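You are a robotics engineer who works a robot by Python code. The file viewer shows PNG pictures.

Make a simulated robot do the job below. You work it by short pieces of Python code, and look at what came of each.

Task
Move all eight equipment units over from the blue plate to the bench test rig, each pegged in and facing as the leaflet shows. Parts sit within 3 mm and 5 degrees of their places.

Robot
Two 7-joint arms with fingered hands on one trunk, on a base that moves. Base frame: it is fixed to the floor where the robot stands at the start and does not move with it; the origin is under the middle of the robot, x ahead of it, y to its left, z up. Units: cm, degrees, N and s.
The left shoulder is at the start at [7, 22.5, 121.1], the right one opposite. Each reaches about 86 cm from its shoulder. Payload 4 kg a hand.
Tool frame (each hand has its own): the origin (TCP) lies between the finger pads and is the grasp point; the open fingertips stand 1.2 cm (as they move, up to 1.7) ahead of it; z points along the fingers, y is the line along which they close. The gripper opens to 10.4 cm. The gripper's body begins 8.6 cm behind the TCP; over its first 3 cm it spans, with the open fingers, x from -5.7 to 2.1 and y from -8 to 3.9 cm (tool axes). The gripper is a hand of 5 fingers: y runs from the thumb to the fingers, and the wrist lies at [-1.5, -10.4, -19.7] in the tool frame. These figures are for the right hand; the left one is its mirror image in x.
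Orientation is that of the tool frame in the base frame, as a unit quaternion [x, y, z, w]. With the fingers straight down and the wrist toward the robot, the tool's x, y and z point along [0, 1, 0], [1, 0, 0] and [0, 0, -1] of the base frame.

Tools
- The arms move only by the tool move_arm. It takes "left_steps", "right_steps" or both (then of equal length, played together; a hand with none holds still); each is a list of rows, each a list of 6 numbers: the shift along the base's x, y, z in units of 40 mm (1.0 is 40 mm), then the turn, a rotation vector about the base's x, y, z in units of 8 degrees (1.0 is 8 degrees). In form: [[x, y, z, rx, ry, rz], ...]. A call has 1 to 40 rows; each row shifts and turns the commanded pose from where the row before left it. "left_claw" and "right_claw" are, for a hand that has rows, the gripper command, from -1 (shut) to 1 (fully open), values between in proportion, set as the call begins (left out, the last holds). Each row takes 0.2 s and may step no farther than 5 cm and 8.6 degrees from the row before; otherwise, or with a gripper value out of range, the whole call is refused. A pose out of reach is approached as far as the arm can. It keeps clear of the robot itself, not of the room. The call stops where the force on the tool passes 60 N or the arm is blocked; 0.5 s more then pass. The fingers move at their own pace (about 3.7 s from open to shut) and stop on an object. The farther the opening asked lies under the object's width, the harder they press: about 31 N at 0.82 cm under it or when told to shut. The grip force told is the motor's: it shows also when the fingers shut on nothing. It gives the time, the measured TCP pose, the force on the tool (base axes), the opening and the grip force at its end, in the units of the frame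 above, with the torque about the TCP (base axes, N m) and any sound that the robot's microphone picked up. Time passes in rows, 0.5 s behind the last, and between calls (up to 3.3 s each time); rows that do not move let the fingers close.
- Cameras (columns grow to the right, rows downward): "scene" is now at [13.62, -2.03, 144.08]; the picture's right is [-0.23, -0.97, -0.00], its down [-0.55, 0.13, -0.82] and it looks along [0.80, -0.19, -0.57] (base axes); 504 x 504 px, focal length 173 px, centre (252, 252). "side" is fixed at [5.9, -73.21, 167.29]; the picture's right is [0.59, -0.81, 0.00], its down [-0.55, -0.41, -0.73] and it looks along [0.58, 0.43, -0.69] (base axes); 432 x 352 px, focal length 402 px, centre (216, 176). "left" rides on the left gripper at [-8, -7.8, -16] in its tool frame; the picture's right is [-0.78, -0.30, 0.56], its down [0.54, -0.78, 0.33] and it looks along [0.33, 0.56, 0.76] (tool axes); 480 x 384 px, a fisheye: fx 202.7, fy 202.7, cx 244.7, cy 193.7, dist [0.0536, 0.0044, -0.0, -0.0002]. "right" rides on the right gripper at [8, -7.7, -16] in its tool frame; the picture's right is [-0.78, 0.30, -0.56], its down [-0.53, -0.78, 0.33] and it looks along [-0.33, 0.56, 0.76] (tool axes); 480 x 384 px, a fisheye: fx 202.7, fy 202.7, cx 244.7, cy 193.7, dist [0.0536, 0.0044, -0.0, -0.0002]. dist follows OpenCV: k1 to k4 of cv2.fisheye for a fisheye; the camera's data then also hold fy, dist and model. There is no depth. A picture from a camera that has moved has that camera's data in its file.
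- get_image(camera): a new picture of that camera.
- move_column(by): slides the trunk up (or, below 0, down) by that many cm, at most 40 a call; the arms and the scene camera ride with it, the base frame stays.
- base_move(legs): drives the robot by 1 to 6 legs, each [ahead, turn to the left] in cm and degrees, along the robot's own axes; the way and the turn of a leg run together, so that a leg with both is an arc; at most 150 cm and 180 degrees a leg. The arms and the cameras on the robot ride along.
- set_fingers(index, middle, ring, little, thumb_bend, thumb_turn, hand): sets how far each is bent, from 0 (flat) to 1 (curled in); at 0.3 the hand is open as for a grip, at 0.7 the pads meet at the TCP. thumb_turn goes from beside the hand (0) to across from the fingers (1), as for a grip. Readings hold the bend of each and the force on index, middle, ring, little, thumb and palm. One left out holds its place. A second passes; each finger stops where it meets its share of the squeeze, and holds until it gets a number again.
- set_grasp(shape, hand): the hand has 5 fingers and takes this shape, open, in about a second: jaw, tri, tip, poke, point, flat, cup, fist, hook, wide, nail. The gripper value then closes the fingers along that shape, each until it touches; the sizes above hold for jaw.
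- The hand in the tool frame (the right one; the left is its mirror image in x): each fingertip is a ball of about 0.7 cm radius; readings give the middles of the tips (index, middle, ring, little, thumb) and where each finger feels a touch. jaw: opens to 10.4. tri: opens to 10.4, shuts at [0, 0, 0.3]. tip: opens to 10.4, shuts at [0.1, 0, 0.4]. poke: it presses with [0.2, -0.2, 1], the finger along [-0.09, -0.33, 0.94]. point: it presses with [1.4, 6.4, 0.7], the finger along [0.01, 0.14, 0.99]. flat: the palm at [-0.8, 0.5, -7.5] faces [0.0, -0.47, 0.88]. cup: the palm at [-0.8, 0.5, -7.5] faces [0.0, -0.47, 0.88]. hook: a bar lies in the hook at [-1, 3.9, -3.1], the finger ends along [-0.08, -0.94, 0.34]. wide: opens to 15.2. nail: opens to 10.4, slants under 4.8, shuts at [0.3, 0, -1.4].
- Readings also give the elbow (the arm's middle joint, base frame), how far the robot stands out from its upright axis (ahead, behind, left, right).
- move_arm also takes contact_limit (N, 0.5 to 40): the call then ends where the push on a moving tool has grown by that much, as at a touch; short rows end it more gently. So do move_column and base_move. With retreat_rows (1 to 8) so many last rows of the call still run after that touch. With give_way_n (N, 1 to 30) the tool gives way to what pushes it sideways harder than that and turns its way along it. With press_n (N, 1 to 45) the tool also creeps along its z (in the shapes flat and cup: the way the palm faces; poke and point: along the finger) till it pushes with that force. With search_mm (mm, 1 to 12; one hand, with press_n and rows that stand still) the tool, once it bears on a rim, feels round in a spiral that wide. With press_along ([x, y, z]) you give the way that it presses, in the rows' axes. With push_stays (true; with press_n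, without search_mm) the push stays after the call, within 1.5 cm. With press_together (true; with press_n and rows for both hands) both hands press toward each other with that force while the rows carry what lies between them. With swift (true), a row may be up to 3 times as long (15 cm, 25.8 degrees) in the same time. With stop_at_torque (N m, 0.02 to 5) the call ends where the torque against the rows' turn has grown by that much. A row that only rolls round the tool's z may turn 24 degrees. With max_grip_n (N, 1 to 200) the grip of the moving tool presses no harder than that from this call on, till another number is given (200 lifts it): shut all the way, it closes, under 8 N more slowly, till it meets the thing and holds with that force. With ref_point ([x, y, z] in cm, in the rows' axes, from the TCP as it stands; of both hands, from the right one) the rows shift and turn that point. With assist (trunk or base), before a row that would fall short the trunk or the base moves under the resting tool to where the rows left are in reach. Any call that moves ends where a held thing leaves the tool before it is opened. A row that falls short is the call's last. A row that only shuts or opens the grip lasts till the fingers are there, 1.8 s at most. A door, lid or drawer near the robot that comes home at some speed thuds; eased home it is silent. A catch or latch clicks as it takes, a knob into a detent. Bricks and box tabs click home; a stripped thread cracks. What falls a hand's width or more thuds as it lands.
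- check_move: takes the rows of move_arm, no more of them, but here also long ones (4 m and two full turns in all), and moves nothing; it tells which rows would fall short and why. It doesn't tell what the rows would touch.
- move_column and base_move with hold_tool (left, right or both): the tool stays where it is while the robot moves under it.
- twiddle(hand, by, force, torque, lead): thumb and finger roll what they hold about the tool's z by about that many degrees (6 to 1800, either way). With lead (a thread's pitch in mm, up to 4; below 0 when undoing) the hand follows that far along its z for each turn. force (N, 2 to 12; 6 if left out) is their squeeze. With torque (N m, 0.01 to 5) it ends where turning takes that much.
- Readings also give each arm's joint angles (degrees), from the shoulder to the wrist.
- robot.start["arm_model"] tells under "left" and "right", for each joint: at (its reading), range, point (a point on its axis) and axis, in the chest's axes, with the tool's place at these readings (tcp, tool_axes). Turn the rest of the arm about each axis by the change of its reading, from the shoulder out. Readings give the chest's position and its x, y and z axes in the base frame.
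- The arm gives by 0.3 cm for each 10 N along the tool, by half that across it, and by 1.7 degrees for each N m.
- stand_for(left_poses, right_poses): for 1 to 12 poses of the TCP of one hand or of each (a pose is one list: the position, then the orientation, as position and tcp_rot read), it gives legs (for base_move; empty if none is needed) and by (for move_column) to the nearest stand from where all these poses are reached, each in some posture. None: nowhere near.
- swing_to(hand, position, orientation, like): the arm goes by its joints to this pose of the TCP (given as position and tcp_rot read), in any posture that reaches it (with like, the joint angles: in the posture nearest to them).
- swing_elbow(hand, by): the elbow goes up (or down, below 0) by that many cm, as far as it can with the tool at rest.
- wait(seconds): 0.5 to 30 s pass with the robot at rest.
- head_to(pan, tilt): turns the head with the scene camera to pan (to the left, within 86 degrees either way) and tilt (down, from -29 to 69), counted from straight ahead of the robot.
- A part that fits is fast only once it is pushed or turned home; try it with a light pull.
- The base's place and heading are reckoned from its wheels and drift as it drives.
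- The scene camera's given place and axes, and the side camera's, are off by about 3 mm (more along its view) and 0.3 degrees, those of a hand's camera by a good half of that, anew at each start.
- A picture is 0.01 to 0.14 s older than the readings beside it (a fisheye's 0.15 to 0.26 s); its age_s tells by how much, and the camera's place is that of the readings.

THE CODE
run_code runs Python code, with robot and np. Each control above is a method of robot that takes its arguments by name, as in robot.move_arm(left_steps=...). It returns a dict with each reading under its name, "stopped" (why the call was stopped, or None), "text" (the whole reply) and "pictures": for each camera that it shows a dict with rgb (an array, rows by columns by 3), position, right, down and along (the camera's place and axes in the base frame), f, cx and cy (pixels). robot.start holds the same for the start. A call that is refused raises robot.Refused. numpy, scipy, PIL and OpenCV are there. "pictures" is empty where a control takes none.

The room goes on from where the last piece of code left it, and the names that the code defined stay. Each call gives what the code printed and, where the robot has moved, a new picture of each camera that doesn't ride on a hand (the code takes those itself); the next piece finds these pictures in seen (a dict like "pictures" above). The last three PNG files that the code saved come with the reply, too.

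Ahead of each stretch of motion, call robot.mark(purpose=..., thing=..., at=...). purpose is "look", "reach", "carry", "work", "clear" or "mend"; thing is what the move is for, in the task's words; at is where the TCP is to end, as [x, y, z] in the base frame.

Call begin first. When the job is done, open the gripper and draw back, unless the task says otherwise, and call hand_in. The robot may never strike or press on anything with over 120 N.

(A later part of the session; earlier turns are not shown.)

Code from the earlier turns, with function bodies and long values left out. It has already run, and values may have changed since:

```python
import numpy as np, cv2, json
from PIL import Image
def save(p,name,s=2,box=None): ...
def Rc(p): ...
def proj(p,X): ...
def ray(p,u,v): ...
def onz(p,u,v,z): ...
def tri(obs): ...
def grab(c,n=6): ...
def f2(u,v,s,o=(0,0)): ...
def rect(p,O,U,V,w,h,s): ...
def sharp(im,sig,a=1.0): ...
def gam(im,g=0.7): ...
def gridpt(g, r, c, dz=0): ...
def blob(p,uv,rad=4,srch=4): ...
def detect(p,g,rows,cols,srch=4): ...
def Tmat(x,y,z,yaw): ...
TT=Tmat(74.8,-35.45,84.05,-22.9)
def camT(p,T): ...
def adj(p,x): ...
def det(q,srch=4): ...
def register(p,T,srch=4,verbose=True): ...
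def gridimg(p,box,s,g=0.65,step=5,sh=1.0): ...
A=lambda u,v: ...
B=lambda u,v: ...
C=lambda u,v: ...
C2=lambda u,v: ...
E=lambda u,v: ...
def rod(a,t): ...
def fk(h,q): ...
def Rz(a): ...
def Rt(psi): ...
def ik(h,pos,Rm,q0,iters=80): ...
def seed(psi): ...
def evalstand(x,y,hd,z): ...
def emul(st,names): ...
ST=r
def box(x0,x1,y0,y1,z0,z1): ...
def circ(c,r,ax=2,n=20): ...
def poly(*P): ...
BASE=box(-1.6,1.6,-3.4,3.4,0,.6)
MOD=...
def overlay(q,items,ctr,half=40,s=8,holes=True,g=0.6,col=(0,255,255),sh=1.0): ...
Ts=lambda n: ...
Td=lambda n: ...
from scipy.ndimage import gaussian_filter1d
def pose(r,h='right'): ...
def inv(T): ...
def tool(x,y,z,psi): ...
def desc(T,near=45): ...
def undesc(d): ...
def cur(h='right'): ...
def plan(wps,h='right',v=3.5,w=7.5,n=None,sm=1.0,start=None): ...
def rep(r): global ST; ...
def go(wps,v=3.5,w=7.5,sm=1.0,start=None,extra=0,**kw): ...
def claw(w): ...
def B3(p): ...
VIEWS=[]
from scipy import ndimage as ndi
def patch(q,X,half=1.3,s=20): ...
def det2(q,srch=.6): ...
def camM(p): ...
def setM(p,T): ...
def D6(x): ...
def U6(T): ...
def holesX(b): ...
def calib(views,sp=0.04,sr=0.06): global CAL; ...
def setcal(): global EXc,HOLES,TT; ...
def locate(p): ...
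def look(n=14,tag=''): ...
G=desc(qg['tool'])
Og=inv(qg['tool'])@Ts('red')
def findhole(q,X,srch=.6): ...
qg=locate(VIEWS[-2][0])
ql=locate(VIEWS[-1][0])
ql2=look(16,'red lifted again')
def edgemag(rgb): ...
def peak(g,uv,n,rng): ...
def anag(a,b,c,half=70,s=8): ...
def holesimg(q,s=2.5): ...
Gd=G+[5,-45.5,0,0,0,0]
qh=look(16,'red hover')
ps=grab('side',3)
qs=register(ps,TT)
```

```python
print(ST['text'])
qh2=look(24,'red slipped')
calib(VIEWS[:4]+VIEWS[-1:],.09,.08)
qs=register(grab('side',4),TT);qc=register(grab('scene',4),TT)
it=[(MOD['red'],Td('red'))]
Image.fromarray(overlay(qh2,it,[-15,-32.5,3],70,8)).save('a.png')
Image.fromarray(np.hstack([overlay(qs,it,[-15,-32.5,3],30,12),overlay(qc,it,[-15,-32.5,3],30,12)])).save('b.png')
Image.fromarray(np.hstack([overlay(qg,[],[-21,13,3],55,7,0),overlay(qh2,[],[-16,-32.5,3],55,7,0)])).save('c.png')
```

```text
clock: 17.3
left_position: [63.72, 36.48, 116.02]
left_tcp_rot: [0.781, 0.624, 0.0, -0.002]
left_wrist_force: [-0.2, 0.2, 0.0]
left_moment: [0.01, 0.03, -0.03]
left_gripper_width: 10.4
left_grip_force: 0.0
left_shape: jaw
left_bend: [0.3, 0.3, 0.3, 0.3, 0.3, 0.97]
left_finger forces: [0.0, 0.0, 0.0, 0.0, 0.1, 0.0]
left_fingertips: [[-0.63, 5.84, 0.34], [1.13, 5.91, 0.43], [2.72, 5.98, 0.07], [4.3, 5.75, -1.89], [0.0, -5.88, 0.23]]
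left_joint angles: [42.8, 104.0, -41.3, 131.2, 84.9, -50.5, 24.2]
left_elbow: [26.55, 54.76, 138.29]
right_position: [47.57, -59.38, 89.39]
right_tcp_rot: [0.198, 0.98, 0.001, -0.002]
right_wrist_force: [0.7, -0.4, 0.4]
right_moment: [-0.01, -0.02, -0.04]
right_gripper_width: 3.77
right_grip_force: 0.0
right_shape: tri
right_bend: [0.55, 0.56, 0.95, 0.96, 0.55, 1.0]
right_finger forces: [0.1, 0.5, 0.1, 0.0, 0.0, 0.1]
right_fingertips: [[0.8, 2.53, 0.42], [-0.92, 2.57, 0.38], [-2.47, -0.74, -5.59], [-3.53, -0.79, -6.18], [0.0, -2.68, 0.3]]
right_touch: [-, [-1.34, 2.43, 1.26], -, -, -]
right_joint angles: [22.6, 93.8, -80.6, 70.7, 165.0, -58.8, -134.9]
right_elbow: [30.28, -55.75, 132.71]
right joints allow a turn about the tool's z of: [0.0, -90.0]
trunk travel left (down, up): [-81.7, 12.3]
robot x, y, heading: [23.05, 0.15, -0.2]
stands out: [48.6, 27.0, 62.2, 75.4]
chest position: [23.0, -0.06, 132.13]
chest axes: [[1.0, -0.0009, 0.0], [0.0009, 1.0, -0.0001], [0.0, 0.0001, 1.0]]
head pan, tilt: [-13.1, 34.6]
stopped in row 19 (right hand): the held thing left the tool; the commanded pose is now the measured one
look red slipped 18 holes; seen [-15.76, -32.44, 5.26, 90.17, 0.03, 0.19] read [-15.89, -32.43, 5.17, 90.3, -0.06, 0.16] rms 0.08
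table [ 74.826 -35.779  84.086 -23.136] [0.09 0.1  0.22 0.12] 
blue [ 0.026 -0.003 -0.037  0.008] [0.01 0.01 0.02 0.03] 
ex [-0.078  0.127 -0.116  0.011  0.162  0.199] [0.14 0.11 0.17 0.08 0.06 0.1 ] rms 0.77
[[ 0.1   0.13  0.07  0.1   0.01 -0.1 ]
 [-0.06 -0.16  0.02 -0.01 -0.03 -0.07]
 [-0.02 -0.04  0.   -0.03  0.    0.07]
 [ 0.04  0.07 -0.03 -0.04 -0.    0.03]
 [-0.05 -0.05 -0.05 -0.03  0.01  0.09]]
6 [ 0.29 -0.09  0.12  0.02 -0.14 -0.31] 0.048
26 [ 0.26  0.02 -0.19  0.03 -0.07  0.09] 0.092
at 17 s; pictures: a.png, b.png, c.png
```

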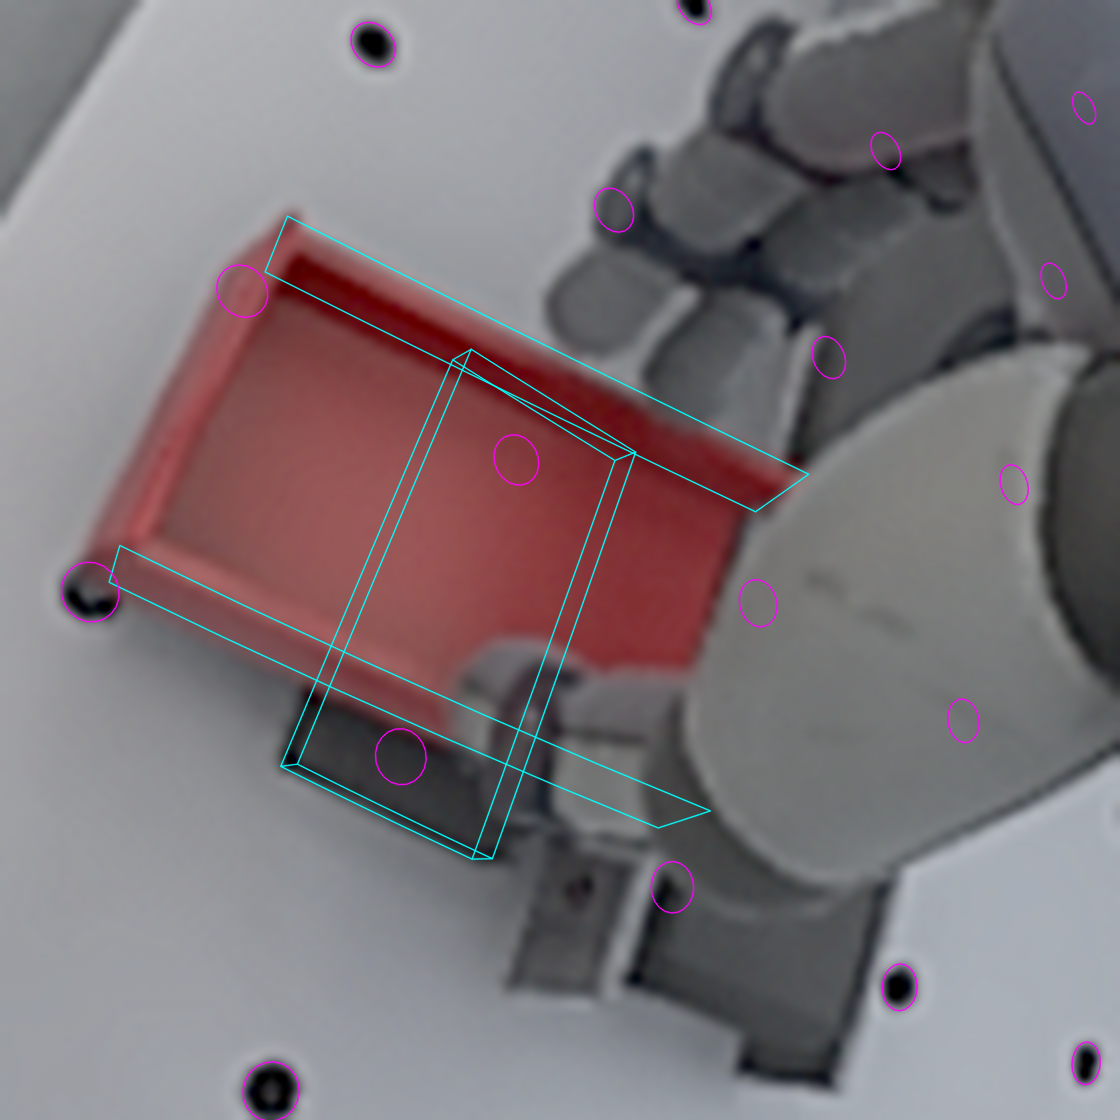

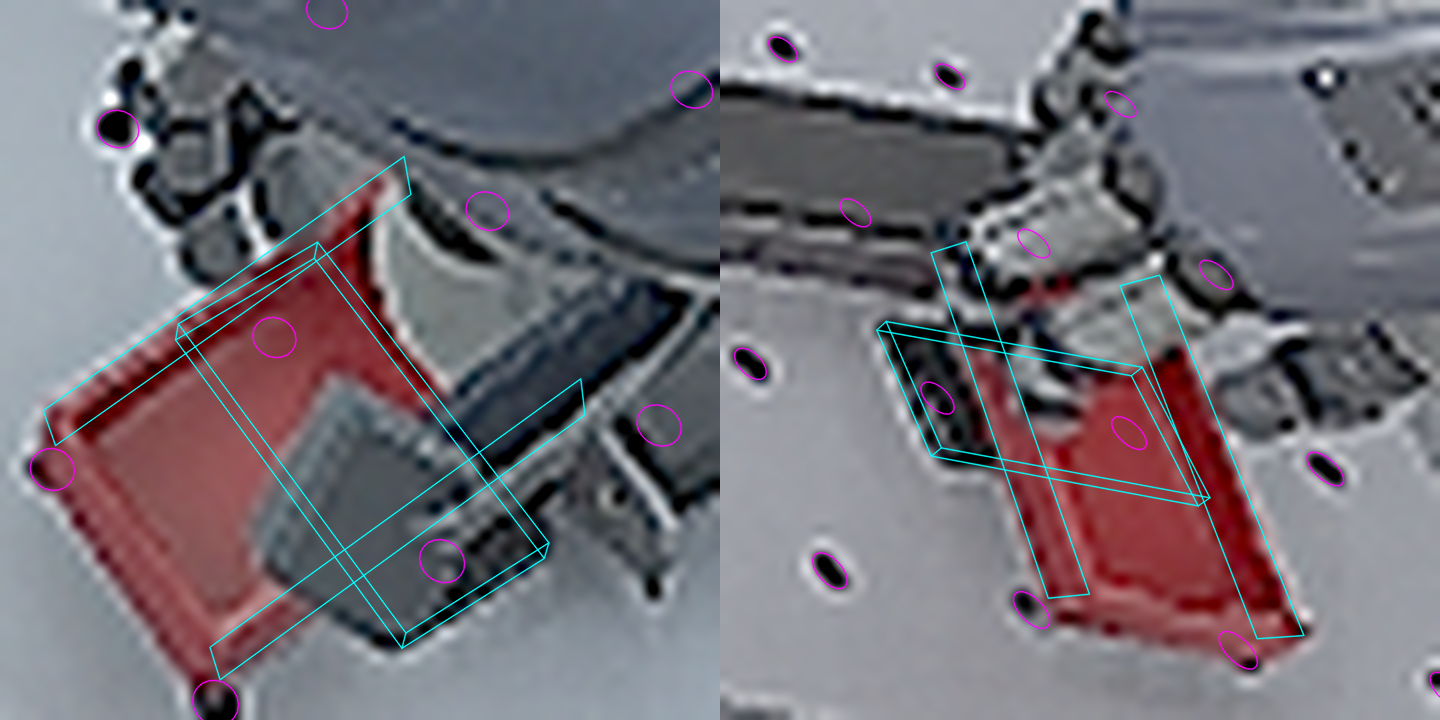

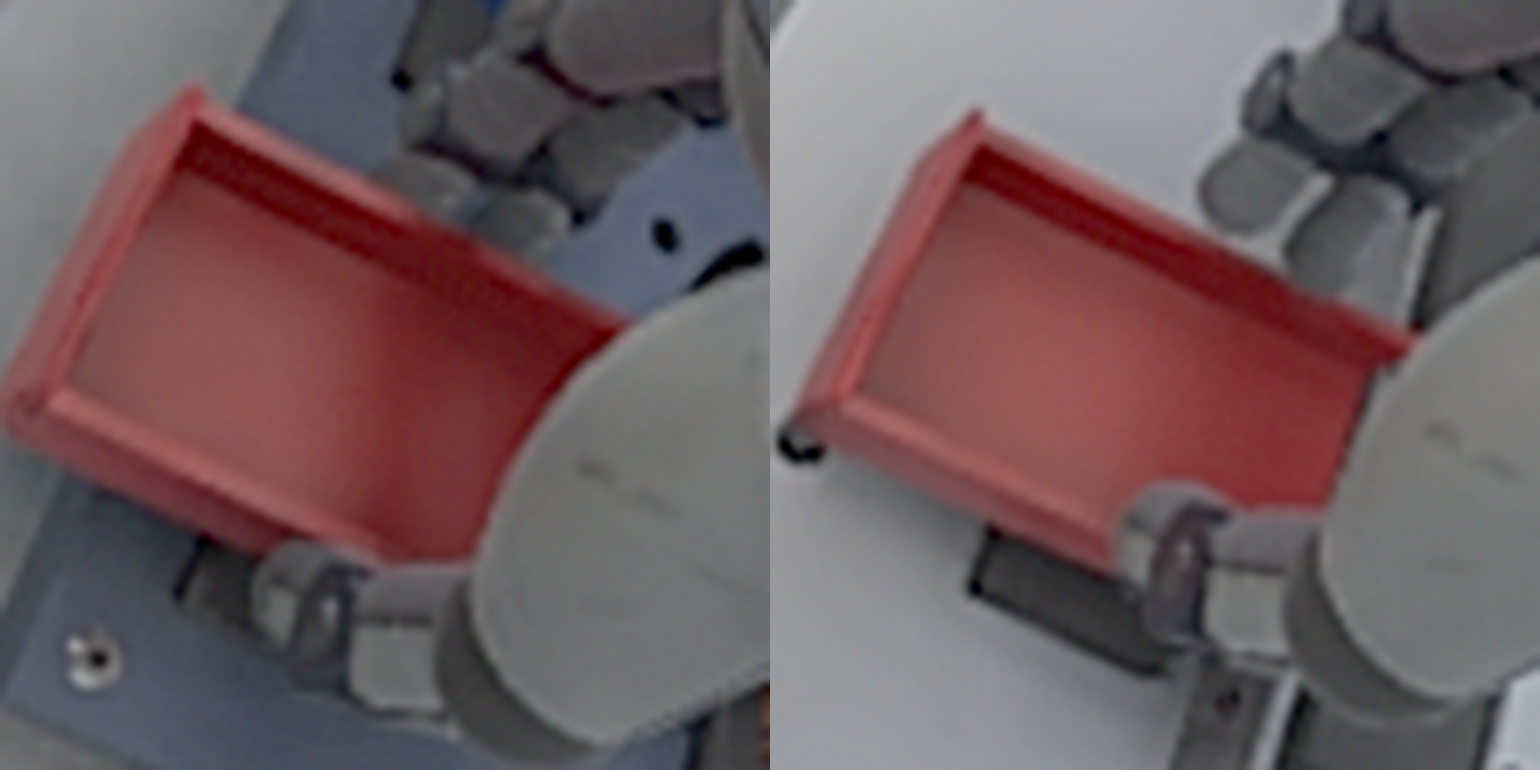

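```python
def edgepts(E_,step=.15):
    P=[];Dn=[]
    for a,b in E_:
        a=np.array(a,float);b=np.array(b,float);L_=np.linalg.norm(b-a);n=max(1,int(L_/step))
        for t in (np.arange(n)+.5)/n: P.append(a+(b-a)*t);Dn.append((b-a)/L_)
    return np.array(P),np.array(Dn)
def xf(T,P): return P@T[:3,:3].T+T[:3,3]
def prof(q,T,e,rng=4):
    P,Dn=edgepts([e]);uv=proj(q,xf(T,P));t=proj(q,xf(T,P+.01*Dn))-uv;t/=np.linalg.norm(t,axis=1)[:,None];n=t[:,::-1]*[1,-1]
    s=np.arange(-rng,rng+.01,.05);U_=(uv[:,None]+s[None,:,None]*n[:,None])
    f=np.sqrt(q['rgb'].astype(float)+6)
    pr=np.stack([ndi.map_coordinates(f[...,c],[U_[...,1],U_[...,0]],order=3).mean(0) for c in range(3)],1)
    g=np.linalg.norm(gaussian_filter1d(pr,10,axis=0,order=1,mode='nearest'),axis=1)*20
    pk=[(round(s[i],2),round(g[i],2)) for i in range(1,len(s)-1) if g[i]>g[i-1] and g[i]>=g[i+1] and g[i]>.25*g.max()]
    return [(float(a),float(b)) for a,b in pk]
ER={'Ltop inner':([-4.8,2.2,2.73],[-2.5,2.2,3.23]),'Ltop outer':([-5,2.5,2.68],[-3,2.5,3.12]),'near end':([-5.8,1.8,1.5],[-5.8,-2,1.5]),'R bottom':([-4.6,-2.5,1.0],[-2.6,-2.5,1.42]),'base near':([-1.6,-2.6,0],[-1.6,-3.1,0]),'base end':([-1.4,-3.4,0],[-.6,-3.4,0])}
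for k,e in ER.items(): print(k,prof(qg,Ts('red'),e),prof(ql2,ql2['tool']@inv(qg['tool'])@Ts('red'),e),prof(qh2,Td('red'),e),prof(VIEWS[2][1],Ts('red'),e),sep='\n    ')
print(robot.check_move(right_steps=[[0,0,-.5,0,0,0],[0,0,2,0,0,0]])['text'])
```

```text
Ltop inner
    [(-0.6, 2.96), (2.9, 1.4)]
    [(-1.5, 3.12), (2.05, 2.04)]
    [(-0.9, 2.7), (1.65, 2.09)]
    [(-0.9, 3.33), (2.45, 1.63)]
Ltop outer
    [(-3.1, 2.95), (0.4, 1.32)]
    [(-3.45, 2.21), (-0.5, 1.95)]
    [(-3.2, 2.59), (-0.85, 2.12)]
    [(-3.05, 3.27), (0.25, 1.58)]
near end
    [(1.9, 0.96)]
    [(2.1, 0.96)]
    [(1.95, 1.86)]
    [(1.9, 0.99)]
R bottom
    [(-0.5, 1.11)]
    [(-1.4, 0.95), (3.75, 0.28)]
    [(-0.85, 0.61), (3.55, 0.57)]
    [(-0.8, 1.1), (2.95, 1.29)]
base near
    [(-1.8, 1.18), (0.3, 1.3), (2.65, 0.49)]
    [(-1.0, 1.24)]
    [(-0.75, 2.49)]
    [(-1.45, 1.37), (0.55, 0.94)]
base end
    [(0.55, 0.54), (2.35, 0.65)]
    [(-3.2, 0.51), (0.15, 0.93)]
    [(-0.1, 3.23)]
    [(-0.45, 0.71)]
every row is in reach
right fingertips at the last pose, as now bent (base frame): [[47.8, -56.7, 95.0], [49.4, -57.4, 94.9], [49.6, -61.1, 100.9], [50.5, -61.6, 101.5], [46.5, -61.9, 95.0]]
at 17 s; pictures: scene, side
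```

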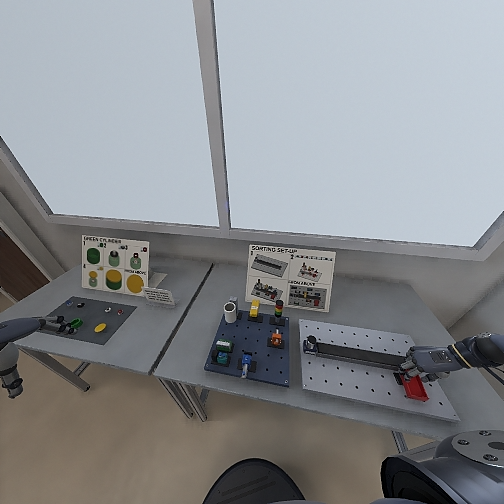

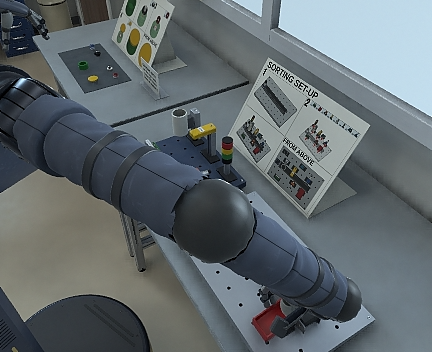

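```python
robot.mark(purpose='mend',thing='red chute unit',at=B3(Gd))
H=desc(qh2['tool'])
rep(robot.move_arm(right_steps=[[0.]*6]*3+plan([Gd],v=.8,sm=.6,start=H),right_claw=claw(5.8)))
rep(robot.move_arm(right_steps=[[0.]*6],right_claw=claw(3.4),max_grip_n=200))
q1=look(16,'red regrip')
robot.mark(purpose='work',thing='red chute unit',at=B3(Gd))
rep(robot.move_arm(right_steps=[[0.]*6]*4,press_n=10))
print(ST['text'][-400:])
q2=look(16,'red pressed')
for k,e in ER.items(): print(k,prof(qg,Ts('red'),e),prof(q1,Td('red'),e),prof(q2,Td('red'),e),sep='\n    ')
Image.fromarray(np.hstack([overlay(q1,it,[-16,-32.5,3],55,7,0),overlay(q2,it,[-16,-32.5,3],55,7,0)])).save('c.png')
```

```text
t 19.7 stop: None | pose [-15.78, -32.62, 3.2, 90.16, 0.09, 0.14] F [ 0.  -0.9  0.9] M [0.03 0.   0.  ] w 5.68 g 0.1 [0.0, 0.0, 0.1, 0.1, 0.1, 0.0]
   tips [[0.8, 3.6, 0.41], [-0.91, 3.61, 0.41], [-2.47, -0.74, -5.59], [-3.53, -0.79, -6.18], [0.03, -3.73, 0.34]] q [48.8, 90.8, -107.5, 67.6, 165.1, -58.7, -136.1]
   {"right joints allow a turn about the tool's z of": [100.0, -80.0]}
t 20.8 stop: None | pose [-15.81, -32.67, 3.23, 90.16, -0.05, 0.22] F [ 0.5 -0.6  0.1] M [-0.05 -0.01 -0.01] w 3.95 g 28.9 [14.7, 13.9, 0.0, 0.0, 29.0, 0.2]
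   tips [[0.87, 2.94, 0.46], [-0.83, 3.01, 0.31], [-2.47, -0.68, -6.04], [-3.62, -0.75, -6.53], [0.04, -2.87, 0.33]] q [48.5, 90.9, -107.2, 67.6, 165.0, -58.7, -136.0]
   {'left_mean force': [-0.04, 0.13, 0.09], 'right_mean force': [-0.06, 0.1, 0.09], 'right_touch': [[0.91, 2.59, 0.37], [-0.83, 2.55, 0.3], None, None, [-0.01, -2.43, 0.32]], "right joints allow a turn about the tool's z of": [0.0, -90.0]}
look red regrip 17 holes; seen [-15.88, -32.62, 3.17, 90.18, -0.05, 0.18] read [-15.88, -32.53, 3.07, 90.26, -0.07, 0.06] rms 0.09
t 21.5 stop: None | pose [-15.81, -32.65, 3.26, 90.16, -0.05, 0.22] F [0.4 0.2 0.1] M [-0.03 -0.    0.01] w 3.96 g 21.1 [11.1, 10.3, 0.1, 0.0, 21.6, 0.0]
   tips [[0.77, 2.96, 0.39], [-0.92, 3.02, 0.39], [-2.51, -0.63, -6.53], [-3.59, -0.57, -6.99], [0.04, -2.87, 0.33]] q [48.5, 90.9, -107.2, 67.7, 164.9, -58.7, -136.0]
   {'right_touch': [[0.84, 2.56, 0.37], [-0.96, 2.61, 0.4], None, None, [0.09, -2.38, 0.28]], 'right hand out of reach, approached as far as the arm can': 'row 1 (row 1: joint 5 at its end (1 is at the shoulder); short by 0.0 cm and 0.0 degrees)', "right joints allow a turn about the tool's z of": [0.0, -90.0]}
s end (1 is at the shoulder); short by 0.0 cm and 0.0 degrees)
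right joints allow a turn about the tool's z of: [0.0, -90.0]
trunk travel left (down, up): [-81.6, 12.4]
robot x, y, heading: [23.05, 0.15, -0.2]
stands out: [48.6, 27.0, 62.1, 75.4]
chest position: [23.01, -0.08, 132.05]
chest axes: [[1.0, -0.0009, -0.0001], [0.0009, 1.0, 0.0001], [0.0001, -0.0001, 1.0]]
head pan, tilt: [-13.1, 34.6]
look red pressed 17 holes; seen [-15.87, -32.58, 3.2, 90.18, -0.1, 0.16] read [-15.88, -32.51, 3.09, 90.28, -0.07, 0.05] rms 0.08
Ltop inner
    [(-0.6, 2.96), (2.9, 1.4)]
    [(-0.3, 2.97), (2.35, 1.66)]
    [(-0.7, 2.78), (1.95, 1.66)]
Ltop outer
    [(-3.1, 2.95), (0.4, 1.32)]
    [(-2.85, 3.04), (-0.2, 1.89)]
    [(-3.15, 2.73), (-0.6, 1.9)]
near end
    [(1.9, 0.96)]
    [(1.65, 1.68)]
    [(1.75, 1.76)]
R bottom
    [(-0.5, 1.11)]
    [(-2.6, 0.45), (-0.15, 0.58), (3.4, 0.15)]
    [(-0.55, 0.61), (3.4, 0.17)]
base near
    [(-1.8, 1.18), (0.3, 1.3), (2.65, 0.49)]
    [(-1.2, 2.44)]
    [(-0.95, 2.48)]
base end
    [(0.55, 0.54), (2.35, 0.65)]
    [(0.3, 2.68)]
    [(0.15, 2.98)]
at 22 s; pictures: scene, side, c.png
```

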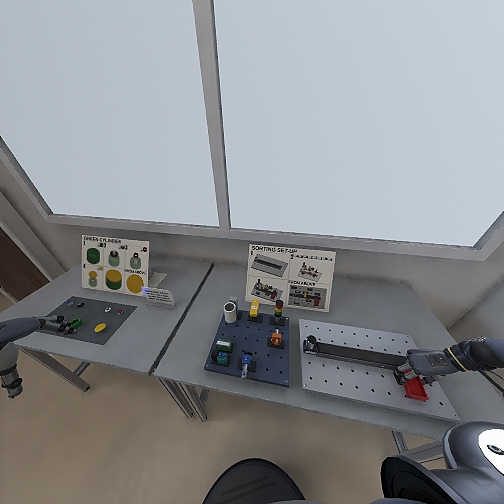

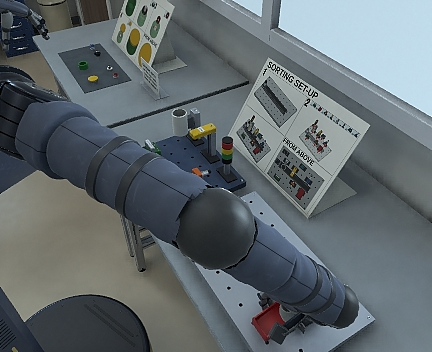

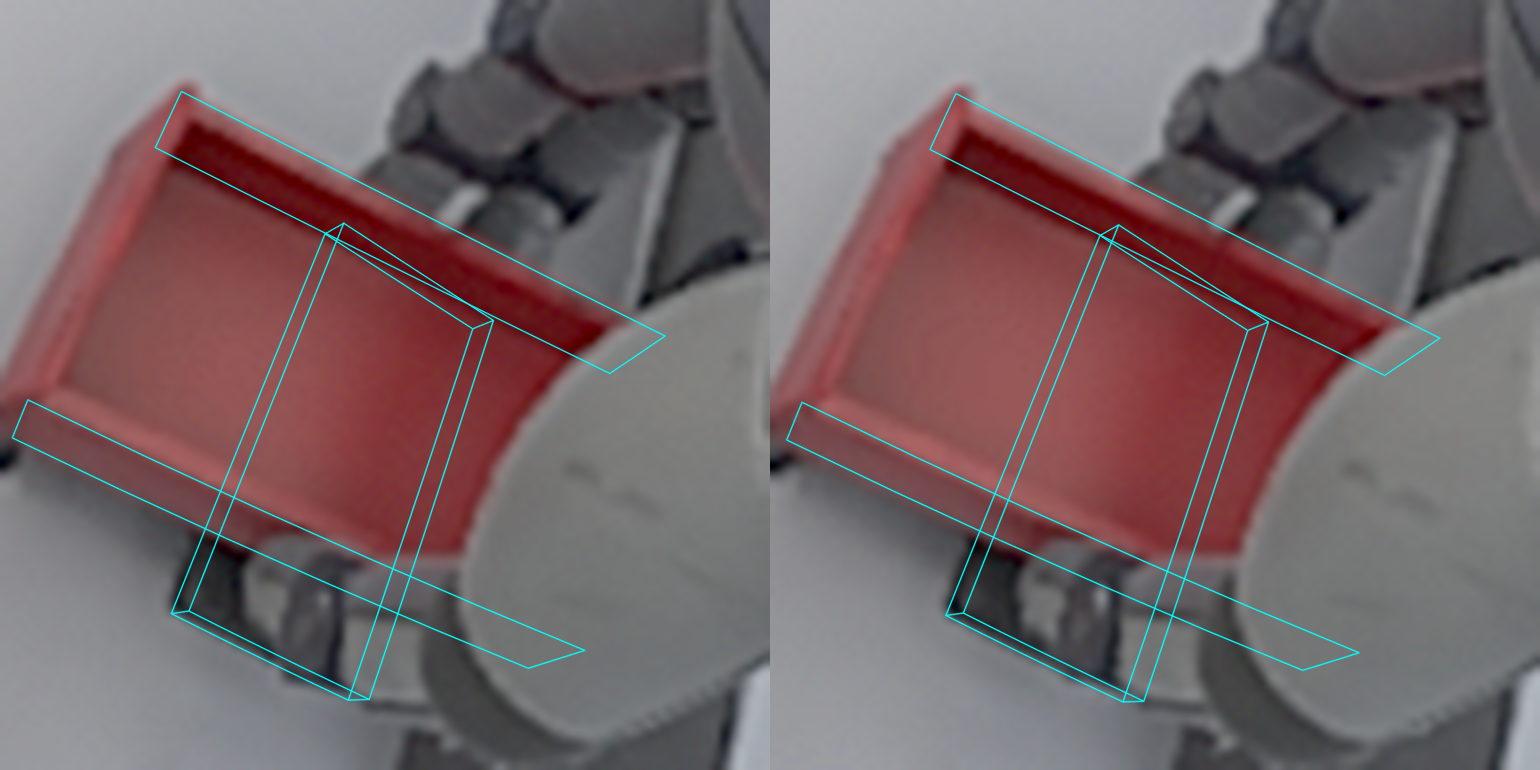

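```python
Z=[0.]*6
def dz(d,n): return [[0,0,d/4/n,0,0,0]]*n
rep(robot.move_arm(right_steps=dz(-.45,3)+[Z]*2))
q2=look(12,'red pressed')
for k,e in ER.items(): print(k,prof(q2,Td('red'),e))
```

```text
t 22.9 stop: None | pose [-15.83, -32.63, 3.14, 90.16, -0.38, 0.16] F [ 2.2 -1.3  6.9] M [ 0.02  0.01 -0.01] w 4.05 g 24.8 [12.5, 10.8, 0.1, 0.0, 25.3, 0.1]
   tips [[0.85, 2.92, 0.31], [-0.92, 3.02, 0.39], [-2.44, -0.34, -6.6], [-3.64, -0.55, -7.06], [0.04, -2.87, 0.33]] q [51.3, 90.9, -109.9, 67.8, 164.8, -58.4, -135.9]
   {'left_mean force': [-0.34, -0.11, 0.41], 'right_mean force': [0.82, -2.57, 6.54], 'right_touch': [[0.94, 2.45, 0.37], [-0.96, 2.54, 0.49], None, None, [-0.01, -2.46, 0.23]], "right joints allow a turn about the tool's z of": [100.0, -80.0]}
look red pressed 17 holes; seen [-15.9, -32.5, 3.15, 90.19, -0.27, 0.19] read [-15.91, -32.58, 3.05, 90.22, -0.36, 0.15] rms 0.07
Ltop inner [(-0.55, 2.95), (2.15, 1.57)]
Ltop outer [(-3.1, 2.91), (-0.4, 1.86)]
near end [(1.65, 1.8)]
R bottom [(-2.7, 0.45), (-0.55, 0.58), (3.3, 0.18)]
base near [(-0.95, 2.69)]
base end [(0.1, 2.88)]
at 23 s; pictures: scene, side
```

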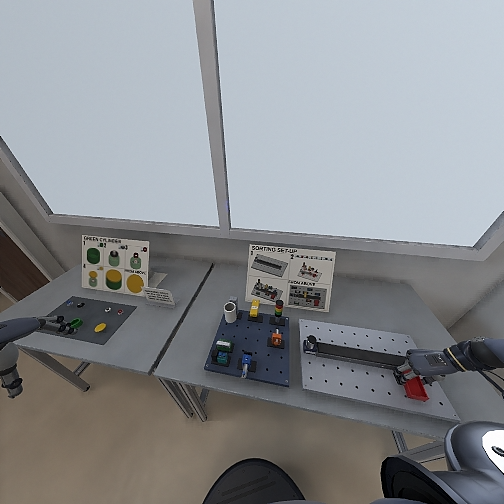

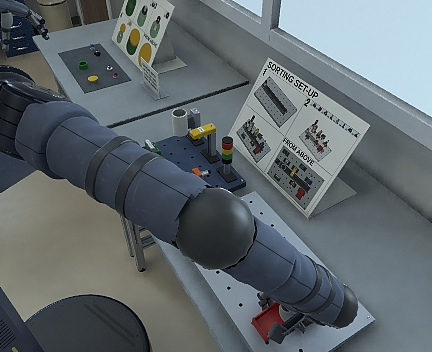

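```python
rep(robot.move_arm(right_steps=dz(.72,3)+[Z]*2))
q3=look(12,'red pull')
for k,e in ER.items(): print(k,prof(q3,Td('red'),e))
```

```text
t 24.6 stop: None | pose [-15.89, -32.54, 3.4, 90.28, -0.27, 0.18] F [-0.  -0.8 -0.6] M [ 0.    0.   -0.01] w 4.03 g 24.8 [12.9, 11.2, 0.1, 0.1, 24.1, 0.0]
   tips [[0.85, 2.92, 0.31], [-0.92, 3.02, 0.39], [-2.44, -0.34, -6.6], [-3.64, -0.55, -7.06], [0.04, -2.87, 0.33]] q [53.0, 91.5, -110.8, 68.2, 163.8, -58.8, -135.1]
   {'left_mean force': [0.07, 0.18, -0.06], 'right_mean force': [0.26, 0.11, -0.83], 'right_touch': [[0.89, 2.44, 0.44], [-0.96, 2.5, 0.32], None, None, [-0.02, -2.5, 0.32]], "right joints allow a turn about the tool's z of": [0.0, -90.0]}
look red pull 17 holes; seen [-15.85, -32.58, 3.44, 90.24, -0.18, 0.27] read [-15.74, -32.54, 3.33, 90.34, -0.21, 0.26] rms 0.06
Ltop inner [(-0.05, 2.97), (2.55, 1.63)]
Ltop outer [(-2.65, 3.0), (-0.0, 1.84)]
near end [(2.1, 1.76)]
R bottom [(-0.7, 0.59), (3.2, 0.18)]
base near [(-0.15, 2.07)]
base end [(-0.0, 2.56)]
at 25 s; pictures: scene, side
```

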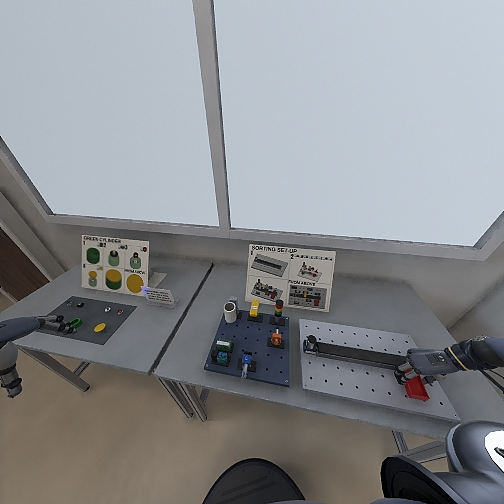

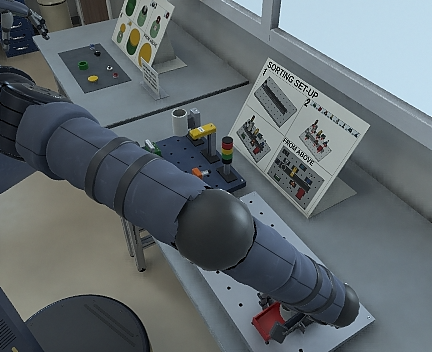

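```python
rep(robot.move_arm(right_steps=dz(-1.3,6)+[Z]*2,right_claw=-1))
q4=look(12,'red pressed hard')
for k,e in ER.items(): print(k,prof(q4,Td('red'),e))
qc=register(grab('scene',4),TT)
Image.fromarray(np.vstack([np.hstack([overlay(q4,it,[-16,-32.5,3],55,6,0),overlay(qc,[],[-15,-32.5,3],22,15,0)]),np.hstack([overlay(q4,[(BASE,Ts('tower'))],[0,13,1],22,15,0),overlay(qg,[(BASE,Ts('orange'))],[-10,11,1],22,15,0)])])).save('c.png')
```

```text
t 25.6 stop: None | pose [-15.74, -32.55, 3.15, 90.05, -0.29, 0.29] F [ 1.2 -1.1  8.9] M [ 0.01  0.03 -0.04] w 3.92 g 30.9 [15.4, 14.1, 0.0, 0.0, 30.8, 0.1]
   tips [[0.85, 2.92, 0.31], [-0.9, 2.87, 0.35], [-2.44, -0.34, -6.6], [-3.64, -0.55, -7.06], [0.13, -2.86, 0.28]] q [53.0, 90.8, -111.4, 67.6, 164.6, -58.6, -135.6]
   {'right_touch': [[0.83, 2.57, 0.39], [-0.92, 2.45, 0.31], None, None, [0.17, -2.54, 0.37]], 'right hand out of reach, approached as far as the arm can': 'row 5 (row 5: joint 3, 5 at its end (1 is at the shoulder); short by 0.4 cm and 0.0 degrees)', "right joints allow a turn about the tool's z of": [100.0, -80.0]}
look red pressed hard 17 holes; seen [-15.86, -32.55, 3.15, 90.12, -0.24, 0.14] read [-15.85, -32.45, 3.1, 90.12, -0.34, 0.08] rms 0.08
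Ltop inner [(-0.4, 2.89), (2.35, 1.64)]
Ltop outer [(-2.9, 2.92), (-0.2, 1.89)]
near end [(1.65, 1.74)]
R bottom [(-2.65, 0.45), (-0.2, 0.62)]
base near [(-1.5, 2.24)]
base end [(-0.0, 2.87)]
26 [ 0.14  0.06 -0.27 -0.04 -0.16  0.14] 0.096
at 26 s; pictures: scene, side, c.png
```

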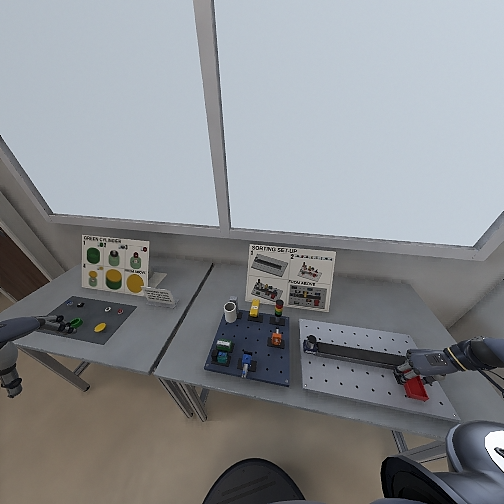

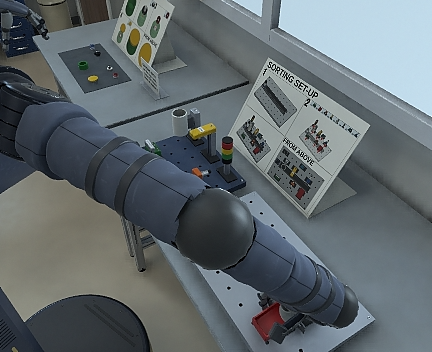

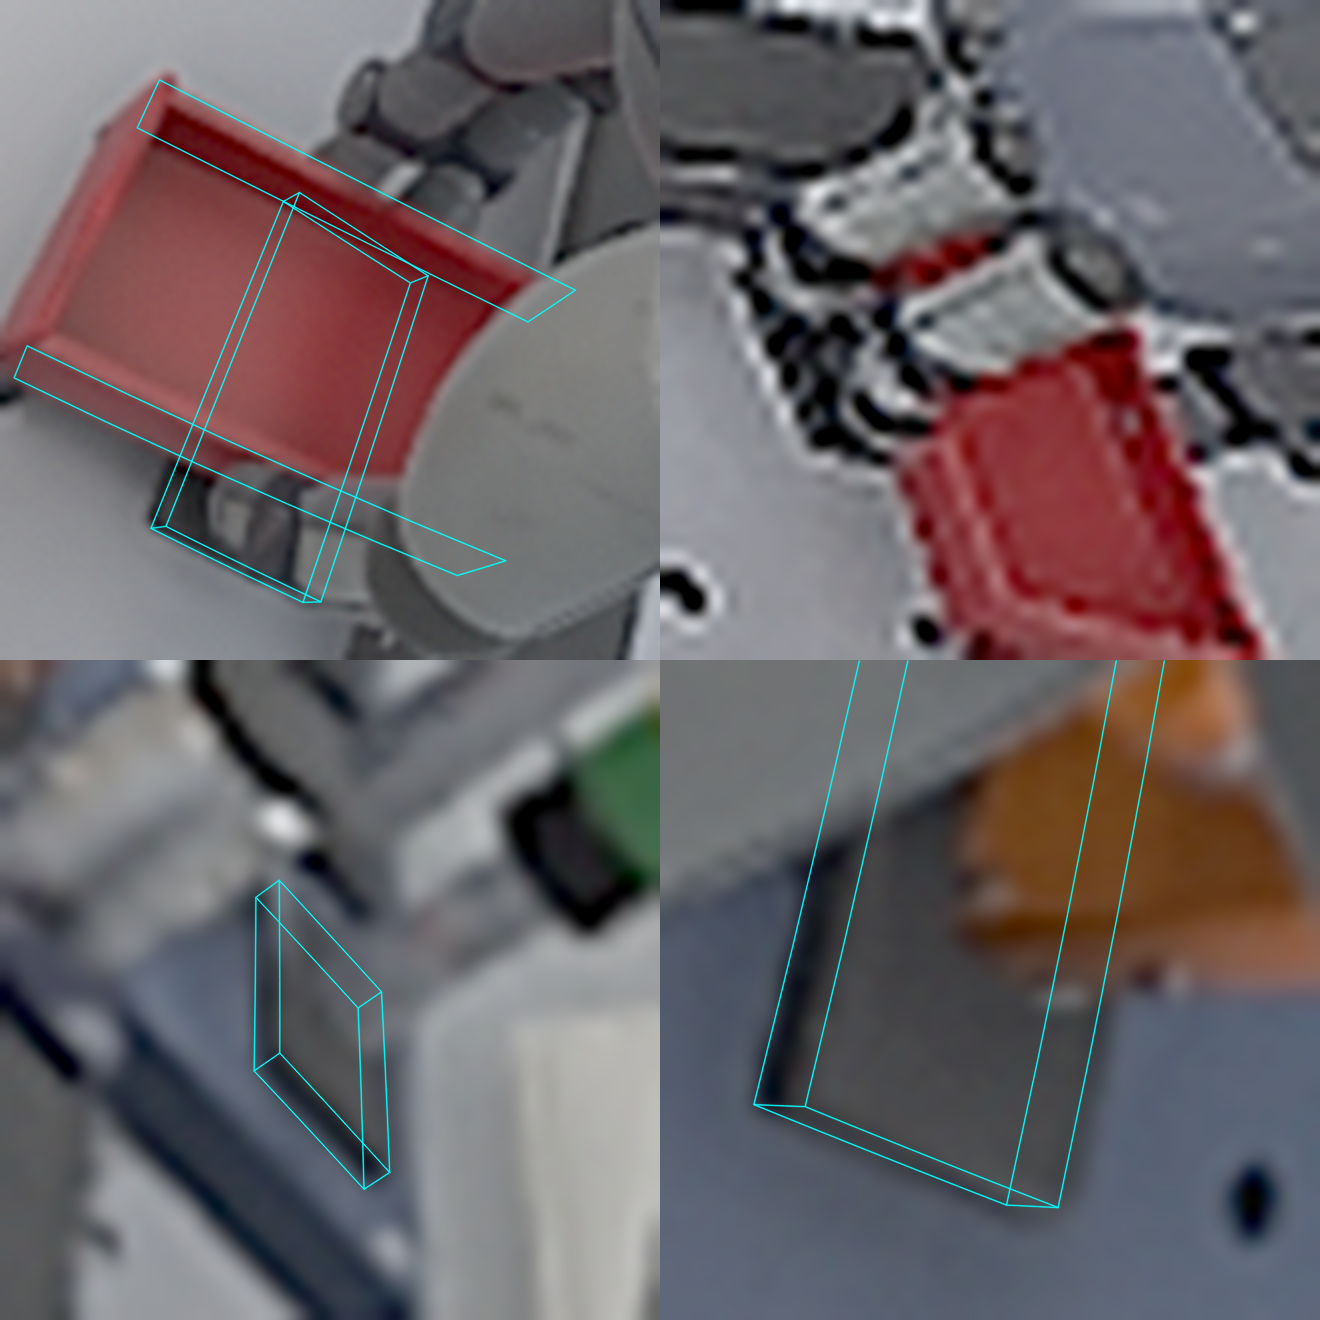

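```python
setcal()
H=desc(locate(VIEWS[-1][0])['tool'])
robot.mark(purpose='clear',thing='red chute unit',at=B3(H[:3]+[0,0,6]))
r1=[Z]*3+plan([H+[0,0,3,0,0,0],[H[0],H[1]+1,9,90]],v=[1,2],sm=.6,start=H)
r2=plan([[-19,-5,14,90],[-20,21,13,90],[-20,23,9,90]],v=[3.2,4,2],start=np.array([H[0],H[1]+1,9,90,0,0]))+[Z]
print(robot.check_move(right_steps=r1+r2)['text'])
rep(robot.move_arm(right_steps=r1,right_claw=claw(6.0)))
robot.mark(purpose='reach',thing='blue pusher unit',at=B3([-20,23,3.3]))
rep(robot.move_arm(right_steps=r2,right_claw=claw(5.0)))
q=look(14,'blue above')
al=[(MOD[n],Ts(n)) for n in MOD if n!='red']
Image.fromarray(overlay(q,al,[-20,25,3],60,9)).save('b.png')
qs=register(grab('side',4),TT);qc=register(grab('scene',4),TT)
Image.fromarray(np.hstack([overlay(qs,it,[-15,-32.5,3],30,12),overlay(qc,it,[-15,-32.5,3],30,12)])).save('a.png')
```

```text
look red pressed hard 17 holes; seen [-15.94, -32.56, 3.15, 90.29, -0.29, 0.13] read [-15.84, -32.42, 3.13, 90.24, -0.34, 0.08] rms 0.08
every row is in reach
right fingertips at the last pose, as now bent (base frame): [[65.9, -3.7, 92.3], [67.5, -4.4, 92.4], [67.7, -8.1, 99.3], [68.8, -8.7, 99.8], [64.3, -9.4, 92.4]]
t 29.8 stop: None | pose [-15.89, -31.62, 8.48, 89.95, -0.25, 0.07] F [-0.1 -0.1 -0.1] M [ 0.   -0.01 -0.03] w 5.99 g 0.1 [0.0, 0.0, 0.0, 0.0, 0.0, 0.1]
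   tips [[0.84, 3.73, 0.37], [-0.92, 3.67, 0.38], [-2.56, -0.74, -5.57], [-3.67, -0.92, -6.22], [0.0, -3.84, 0.28]] q [74.2, 101.1, -117.1, 78.1, 147.1, -61.7, -120.9]
   {"right joints allow a turn about the tool's z of": [100.0, -90.0]}
t 34.5 stop: None | pose [-19.84, 23.08, 8.56, 89.95, -0.25, 0.07] F [ 0.6 -0.3  0.2] M [0.02 0.01 0.01] w 4.9 g 0.0 [0.0, 0.0, 0.0, 0.1, 0.0, 0.1]
   tips [[0.87, 3.2, 0.47], [-0.84, 3.2, 0.41], [-2.56, -0.74, -5.57], [-3.53, -0.9, -6.22], [0.03, -3.27, 0.31]] q [65.1, 45.1, -97.2, 112.8, 57.9, -38.3, 8.9]
   {"right joints allow a turn about the tool's z of": [100.0, -190.0]}
look blue above 7 holes; seen [-19.89, 23.05, 8.51, 89.92, -0.3, -0.03] read [-19.99, 23.1, 8.47, 89.91, -0.37, -0.05] rms 0.05
21 [ 0.07 -0.03 -0.03  0.03 -0.25 -0.44] 0.06
11 [ 0.23  0.13 -0.29 -0.05 -0.16  0.  ] 0.06
at 35 s; pictures: scene, side, b.png, a.png
```

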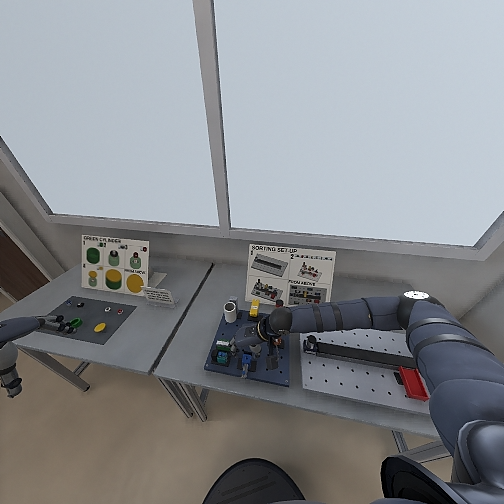

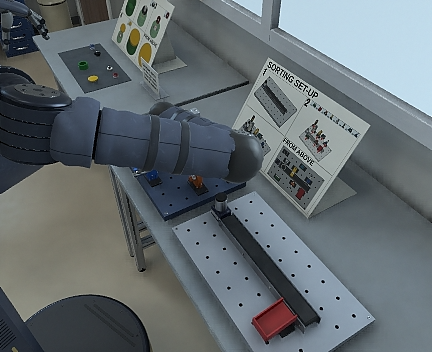

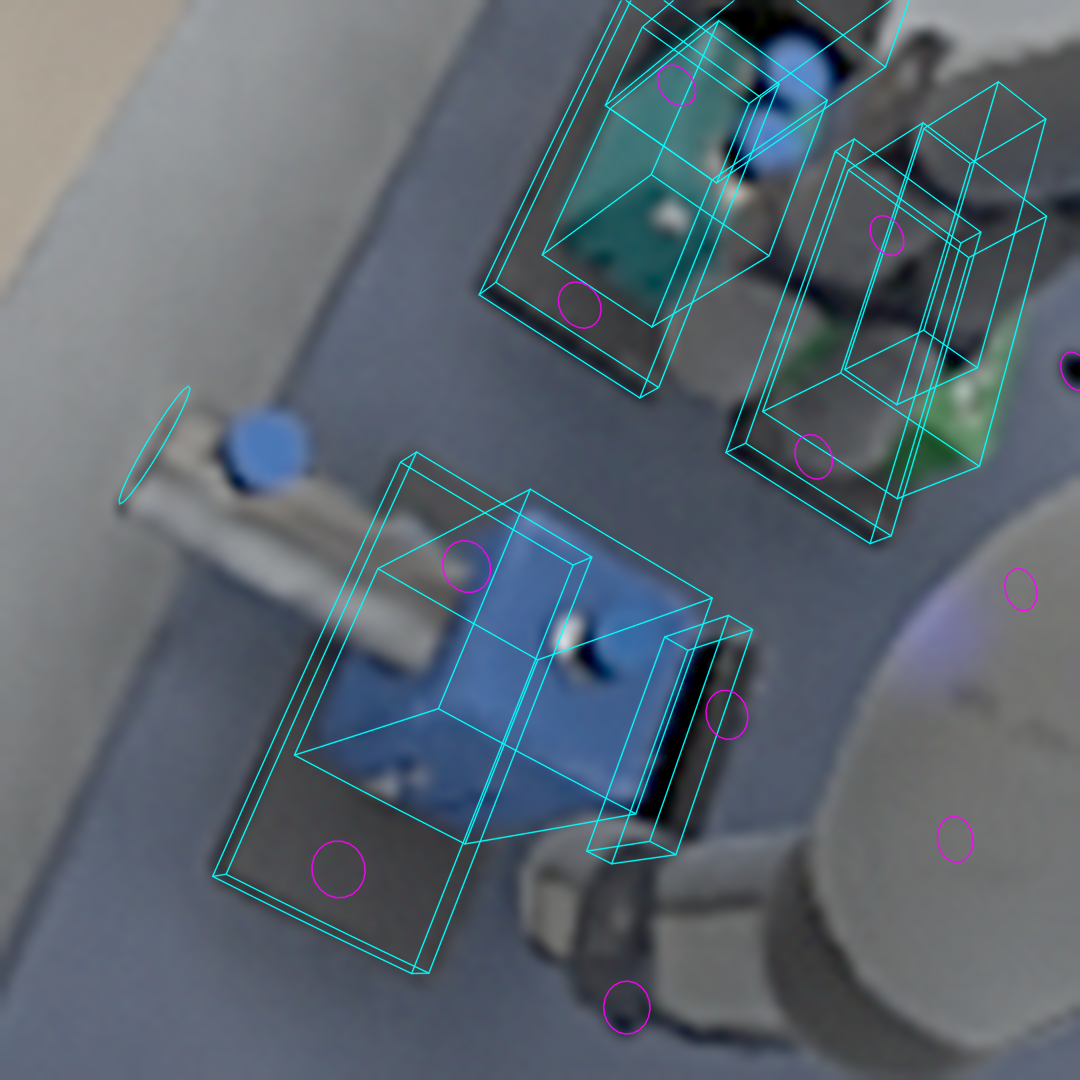

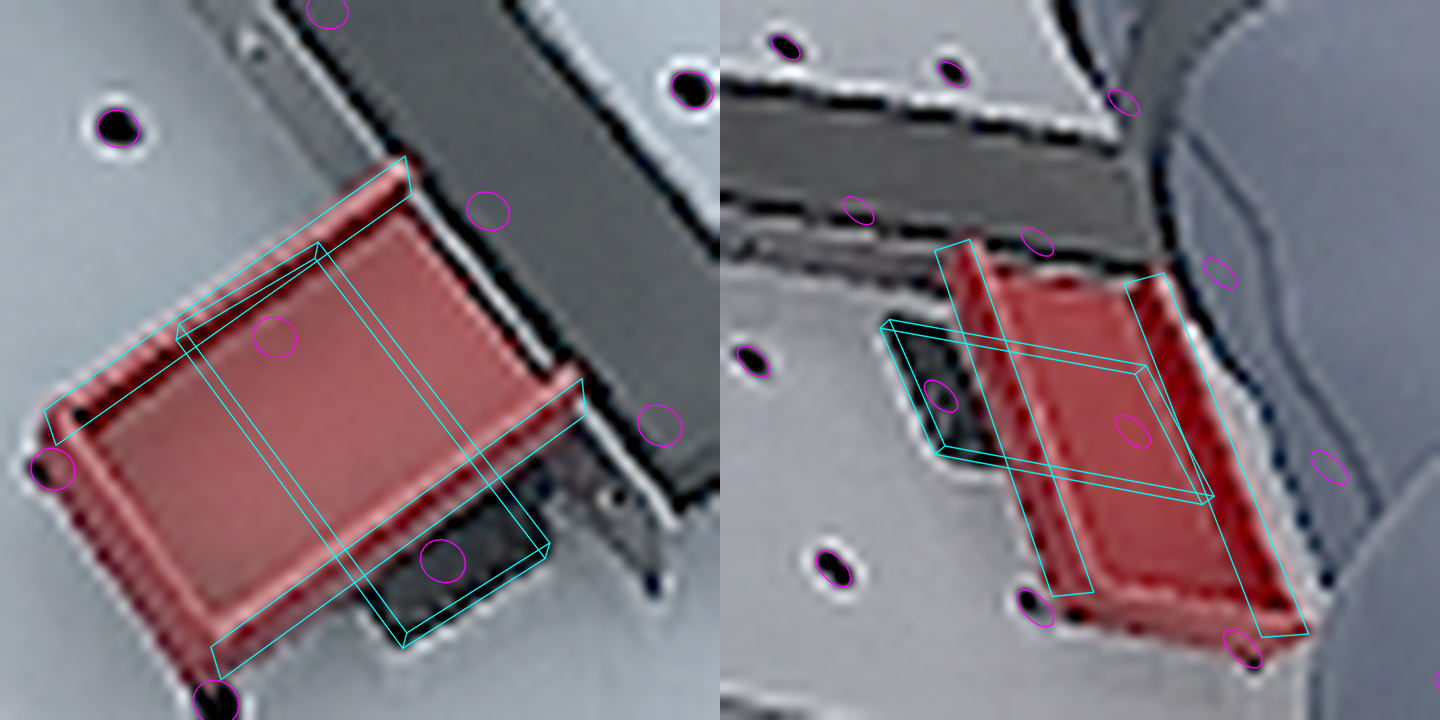

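```python
H=desc(q['tool']);Gn=np.array([-19.97,23,3.3,90,0,0])
r1=plan([[-19.97,23,7,90],Gn],v=1.5,sm=.6,start=H)
r2=plan([Gn+[0,0,7,0,0,0],[-18,-8,12,25],[-5,-32.5,10,-90],[-5,-32.5,1,-90],[-5,-32.5,1,-105]],v=4,w=8,sm=0,start=Gn)
def coarse(rows,k=2): return [[float(x) for x in np.sum(rows[i:i+k],0)] for i in range(0,len(rows),k)]
print(robot.check_move(right_steps=coarse(r1+r2))['text'])
rep(robot.move_arm(right_steps=r1))
rep(robot.move_arm(right_steps=[Z],right_claw=-1))
qg=look(16,'blue grip')
Image.fromarray(overlay(qg,al,[-20,24,3],60,9)).save('b.png')
```

```text
every row is in reach
right fingertips at the last pose, as now bent (base frame): [[56.2, -66.7, 84.8], [54.7, -65.6, 84.8], [55.9, -61.5, 90.7], [55.1, -60.8, 91.3], [59.5, -61.1, 84.8]]
t 36.1 stop: None | pose [-19.9, 23.1, 3.35, 89.95, 0.43, 0.2] F [ 0.2 -0.6 -0.4] M [-0.02  0.01  0.02] w 4.9 g 0.0 [0.0, 0.0, 0.0, 0.1, 0.1, 0.1]
   tips [[0.87, 3.2, 0.47], [-0.84, 3.2, 0.41], [-2.56, -0.74, -5.57], [-3.53, -0.9, -6.22], [0.03, -3.27, 0.31]] q [59.4, 42.9, -98.3, 106.6, 53.9, -32.9, 7.3]
   {"right joints allow a turn about the tool's z of": [130.0, -10.0]}
t 38.0 stop: None | pose [-19.92, 23.08, 3.33, 89.95, 0.43, 0.2] F [-0.1 -0.9 -0.5] M [-0.01 -0.    0.02] w 1.85 g 31.2 [14.3, 15.2, 0.1, 0.0, 29.7, 0.1]
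   tips [[0.85, 1.85, 0.39], [-0.7, 1.82, 0.44], [-2.51, -0.72, -6.13], [-3.58, -0.65, -6.73], [0.0, -1.9, 0.26]] q [59.3, 42.9, -98.3, 106.6, 54.0, -32.8, 7.2]
   {'left_mean force': [-0.21, -0.13, -0.12], 'right_mean force': [-0.05, -0.07, 0.15], 'right_touch': [[0.8, 1.4, 0.42], [-0.71, 1.41, 0.41], None, None, [0.0, -1.31, 0.23]], "right joints allow a turn about the tool's z of": [130.0, -10.0]}
look blue grip 7 holes; seen [-19.99, 23.03, 3.31, 89.93, 0.28, 0.11] read [-20.15, 22.98, 3.32, 89.94, 0.26, 0.1] rms 0.03
at 38 s; pictures: scene, side, b.png
```

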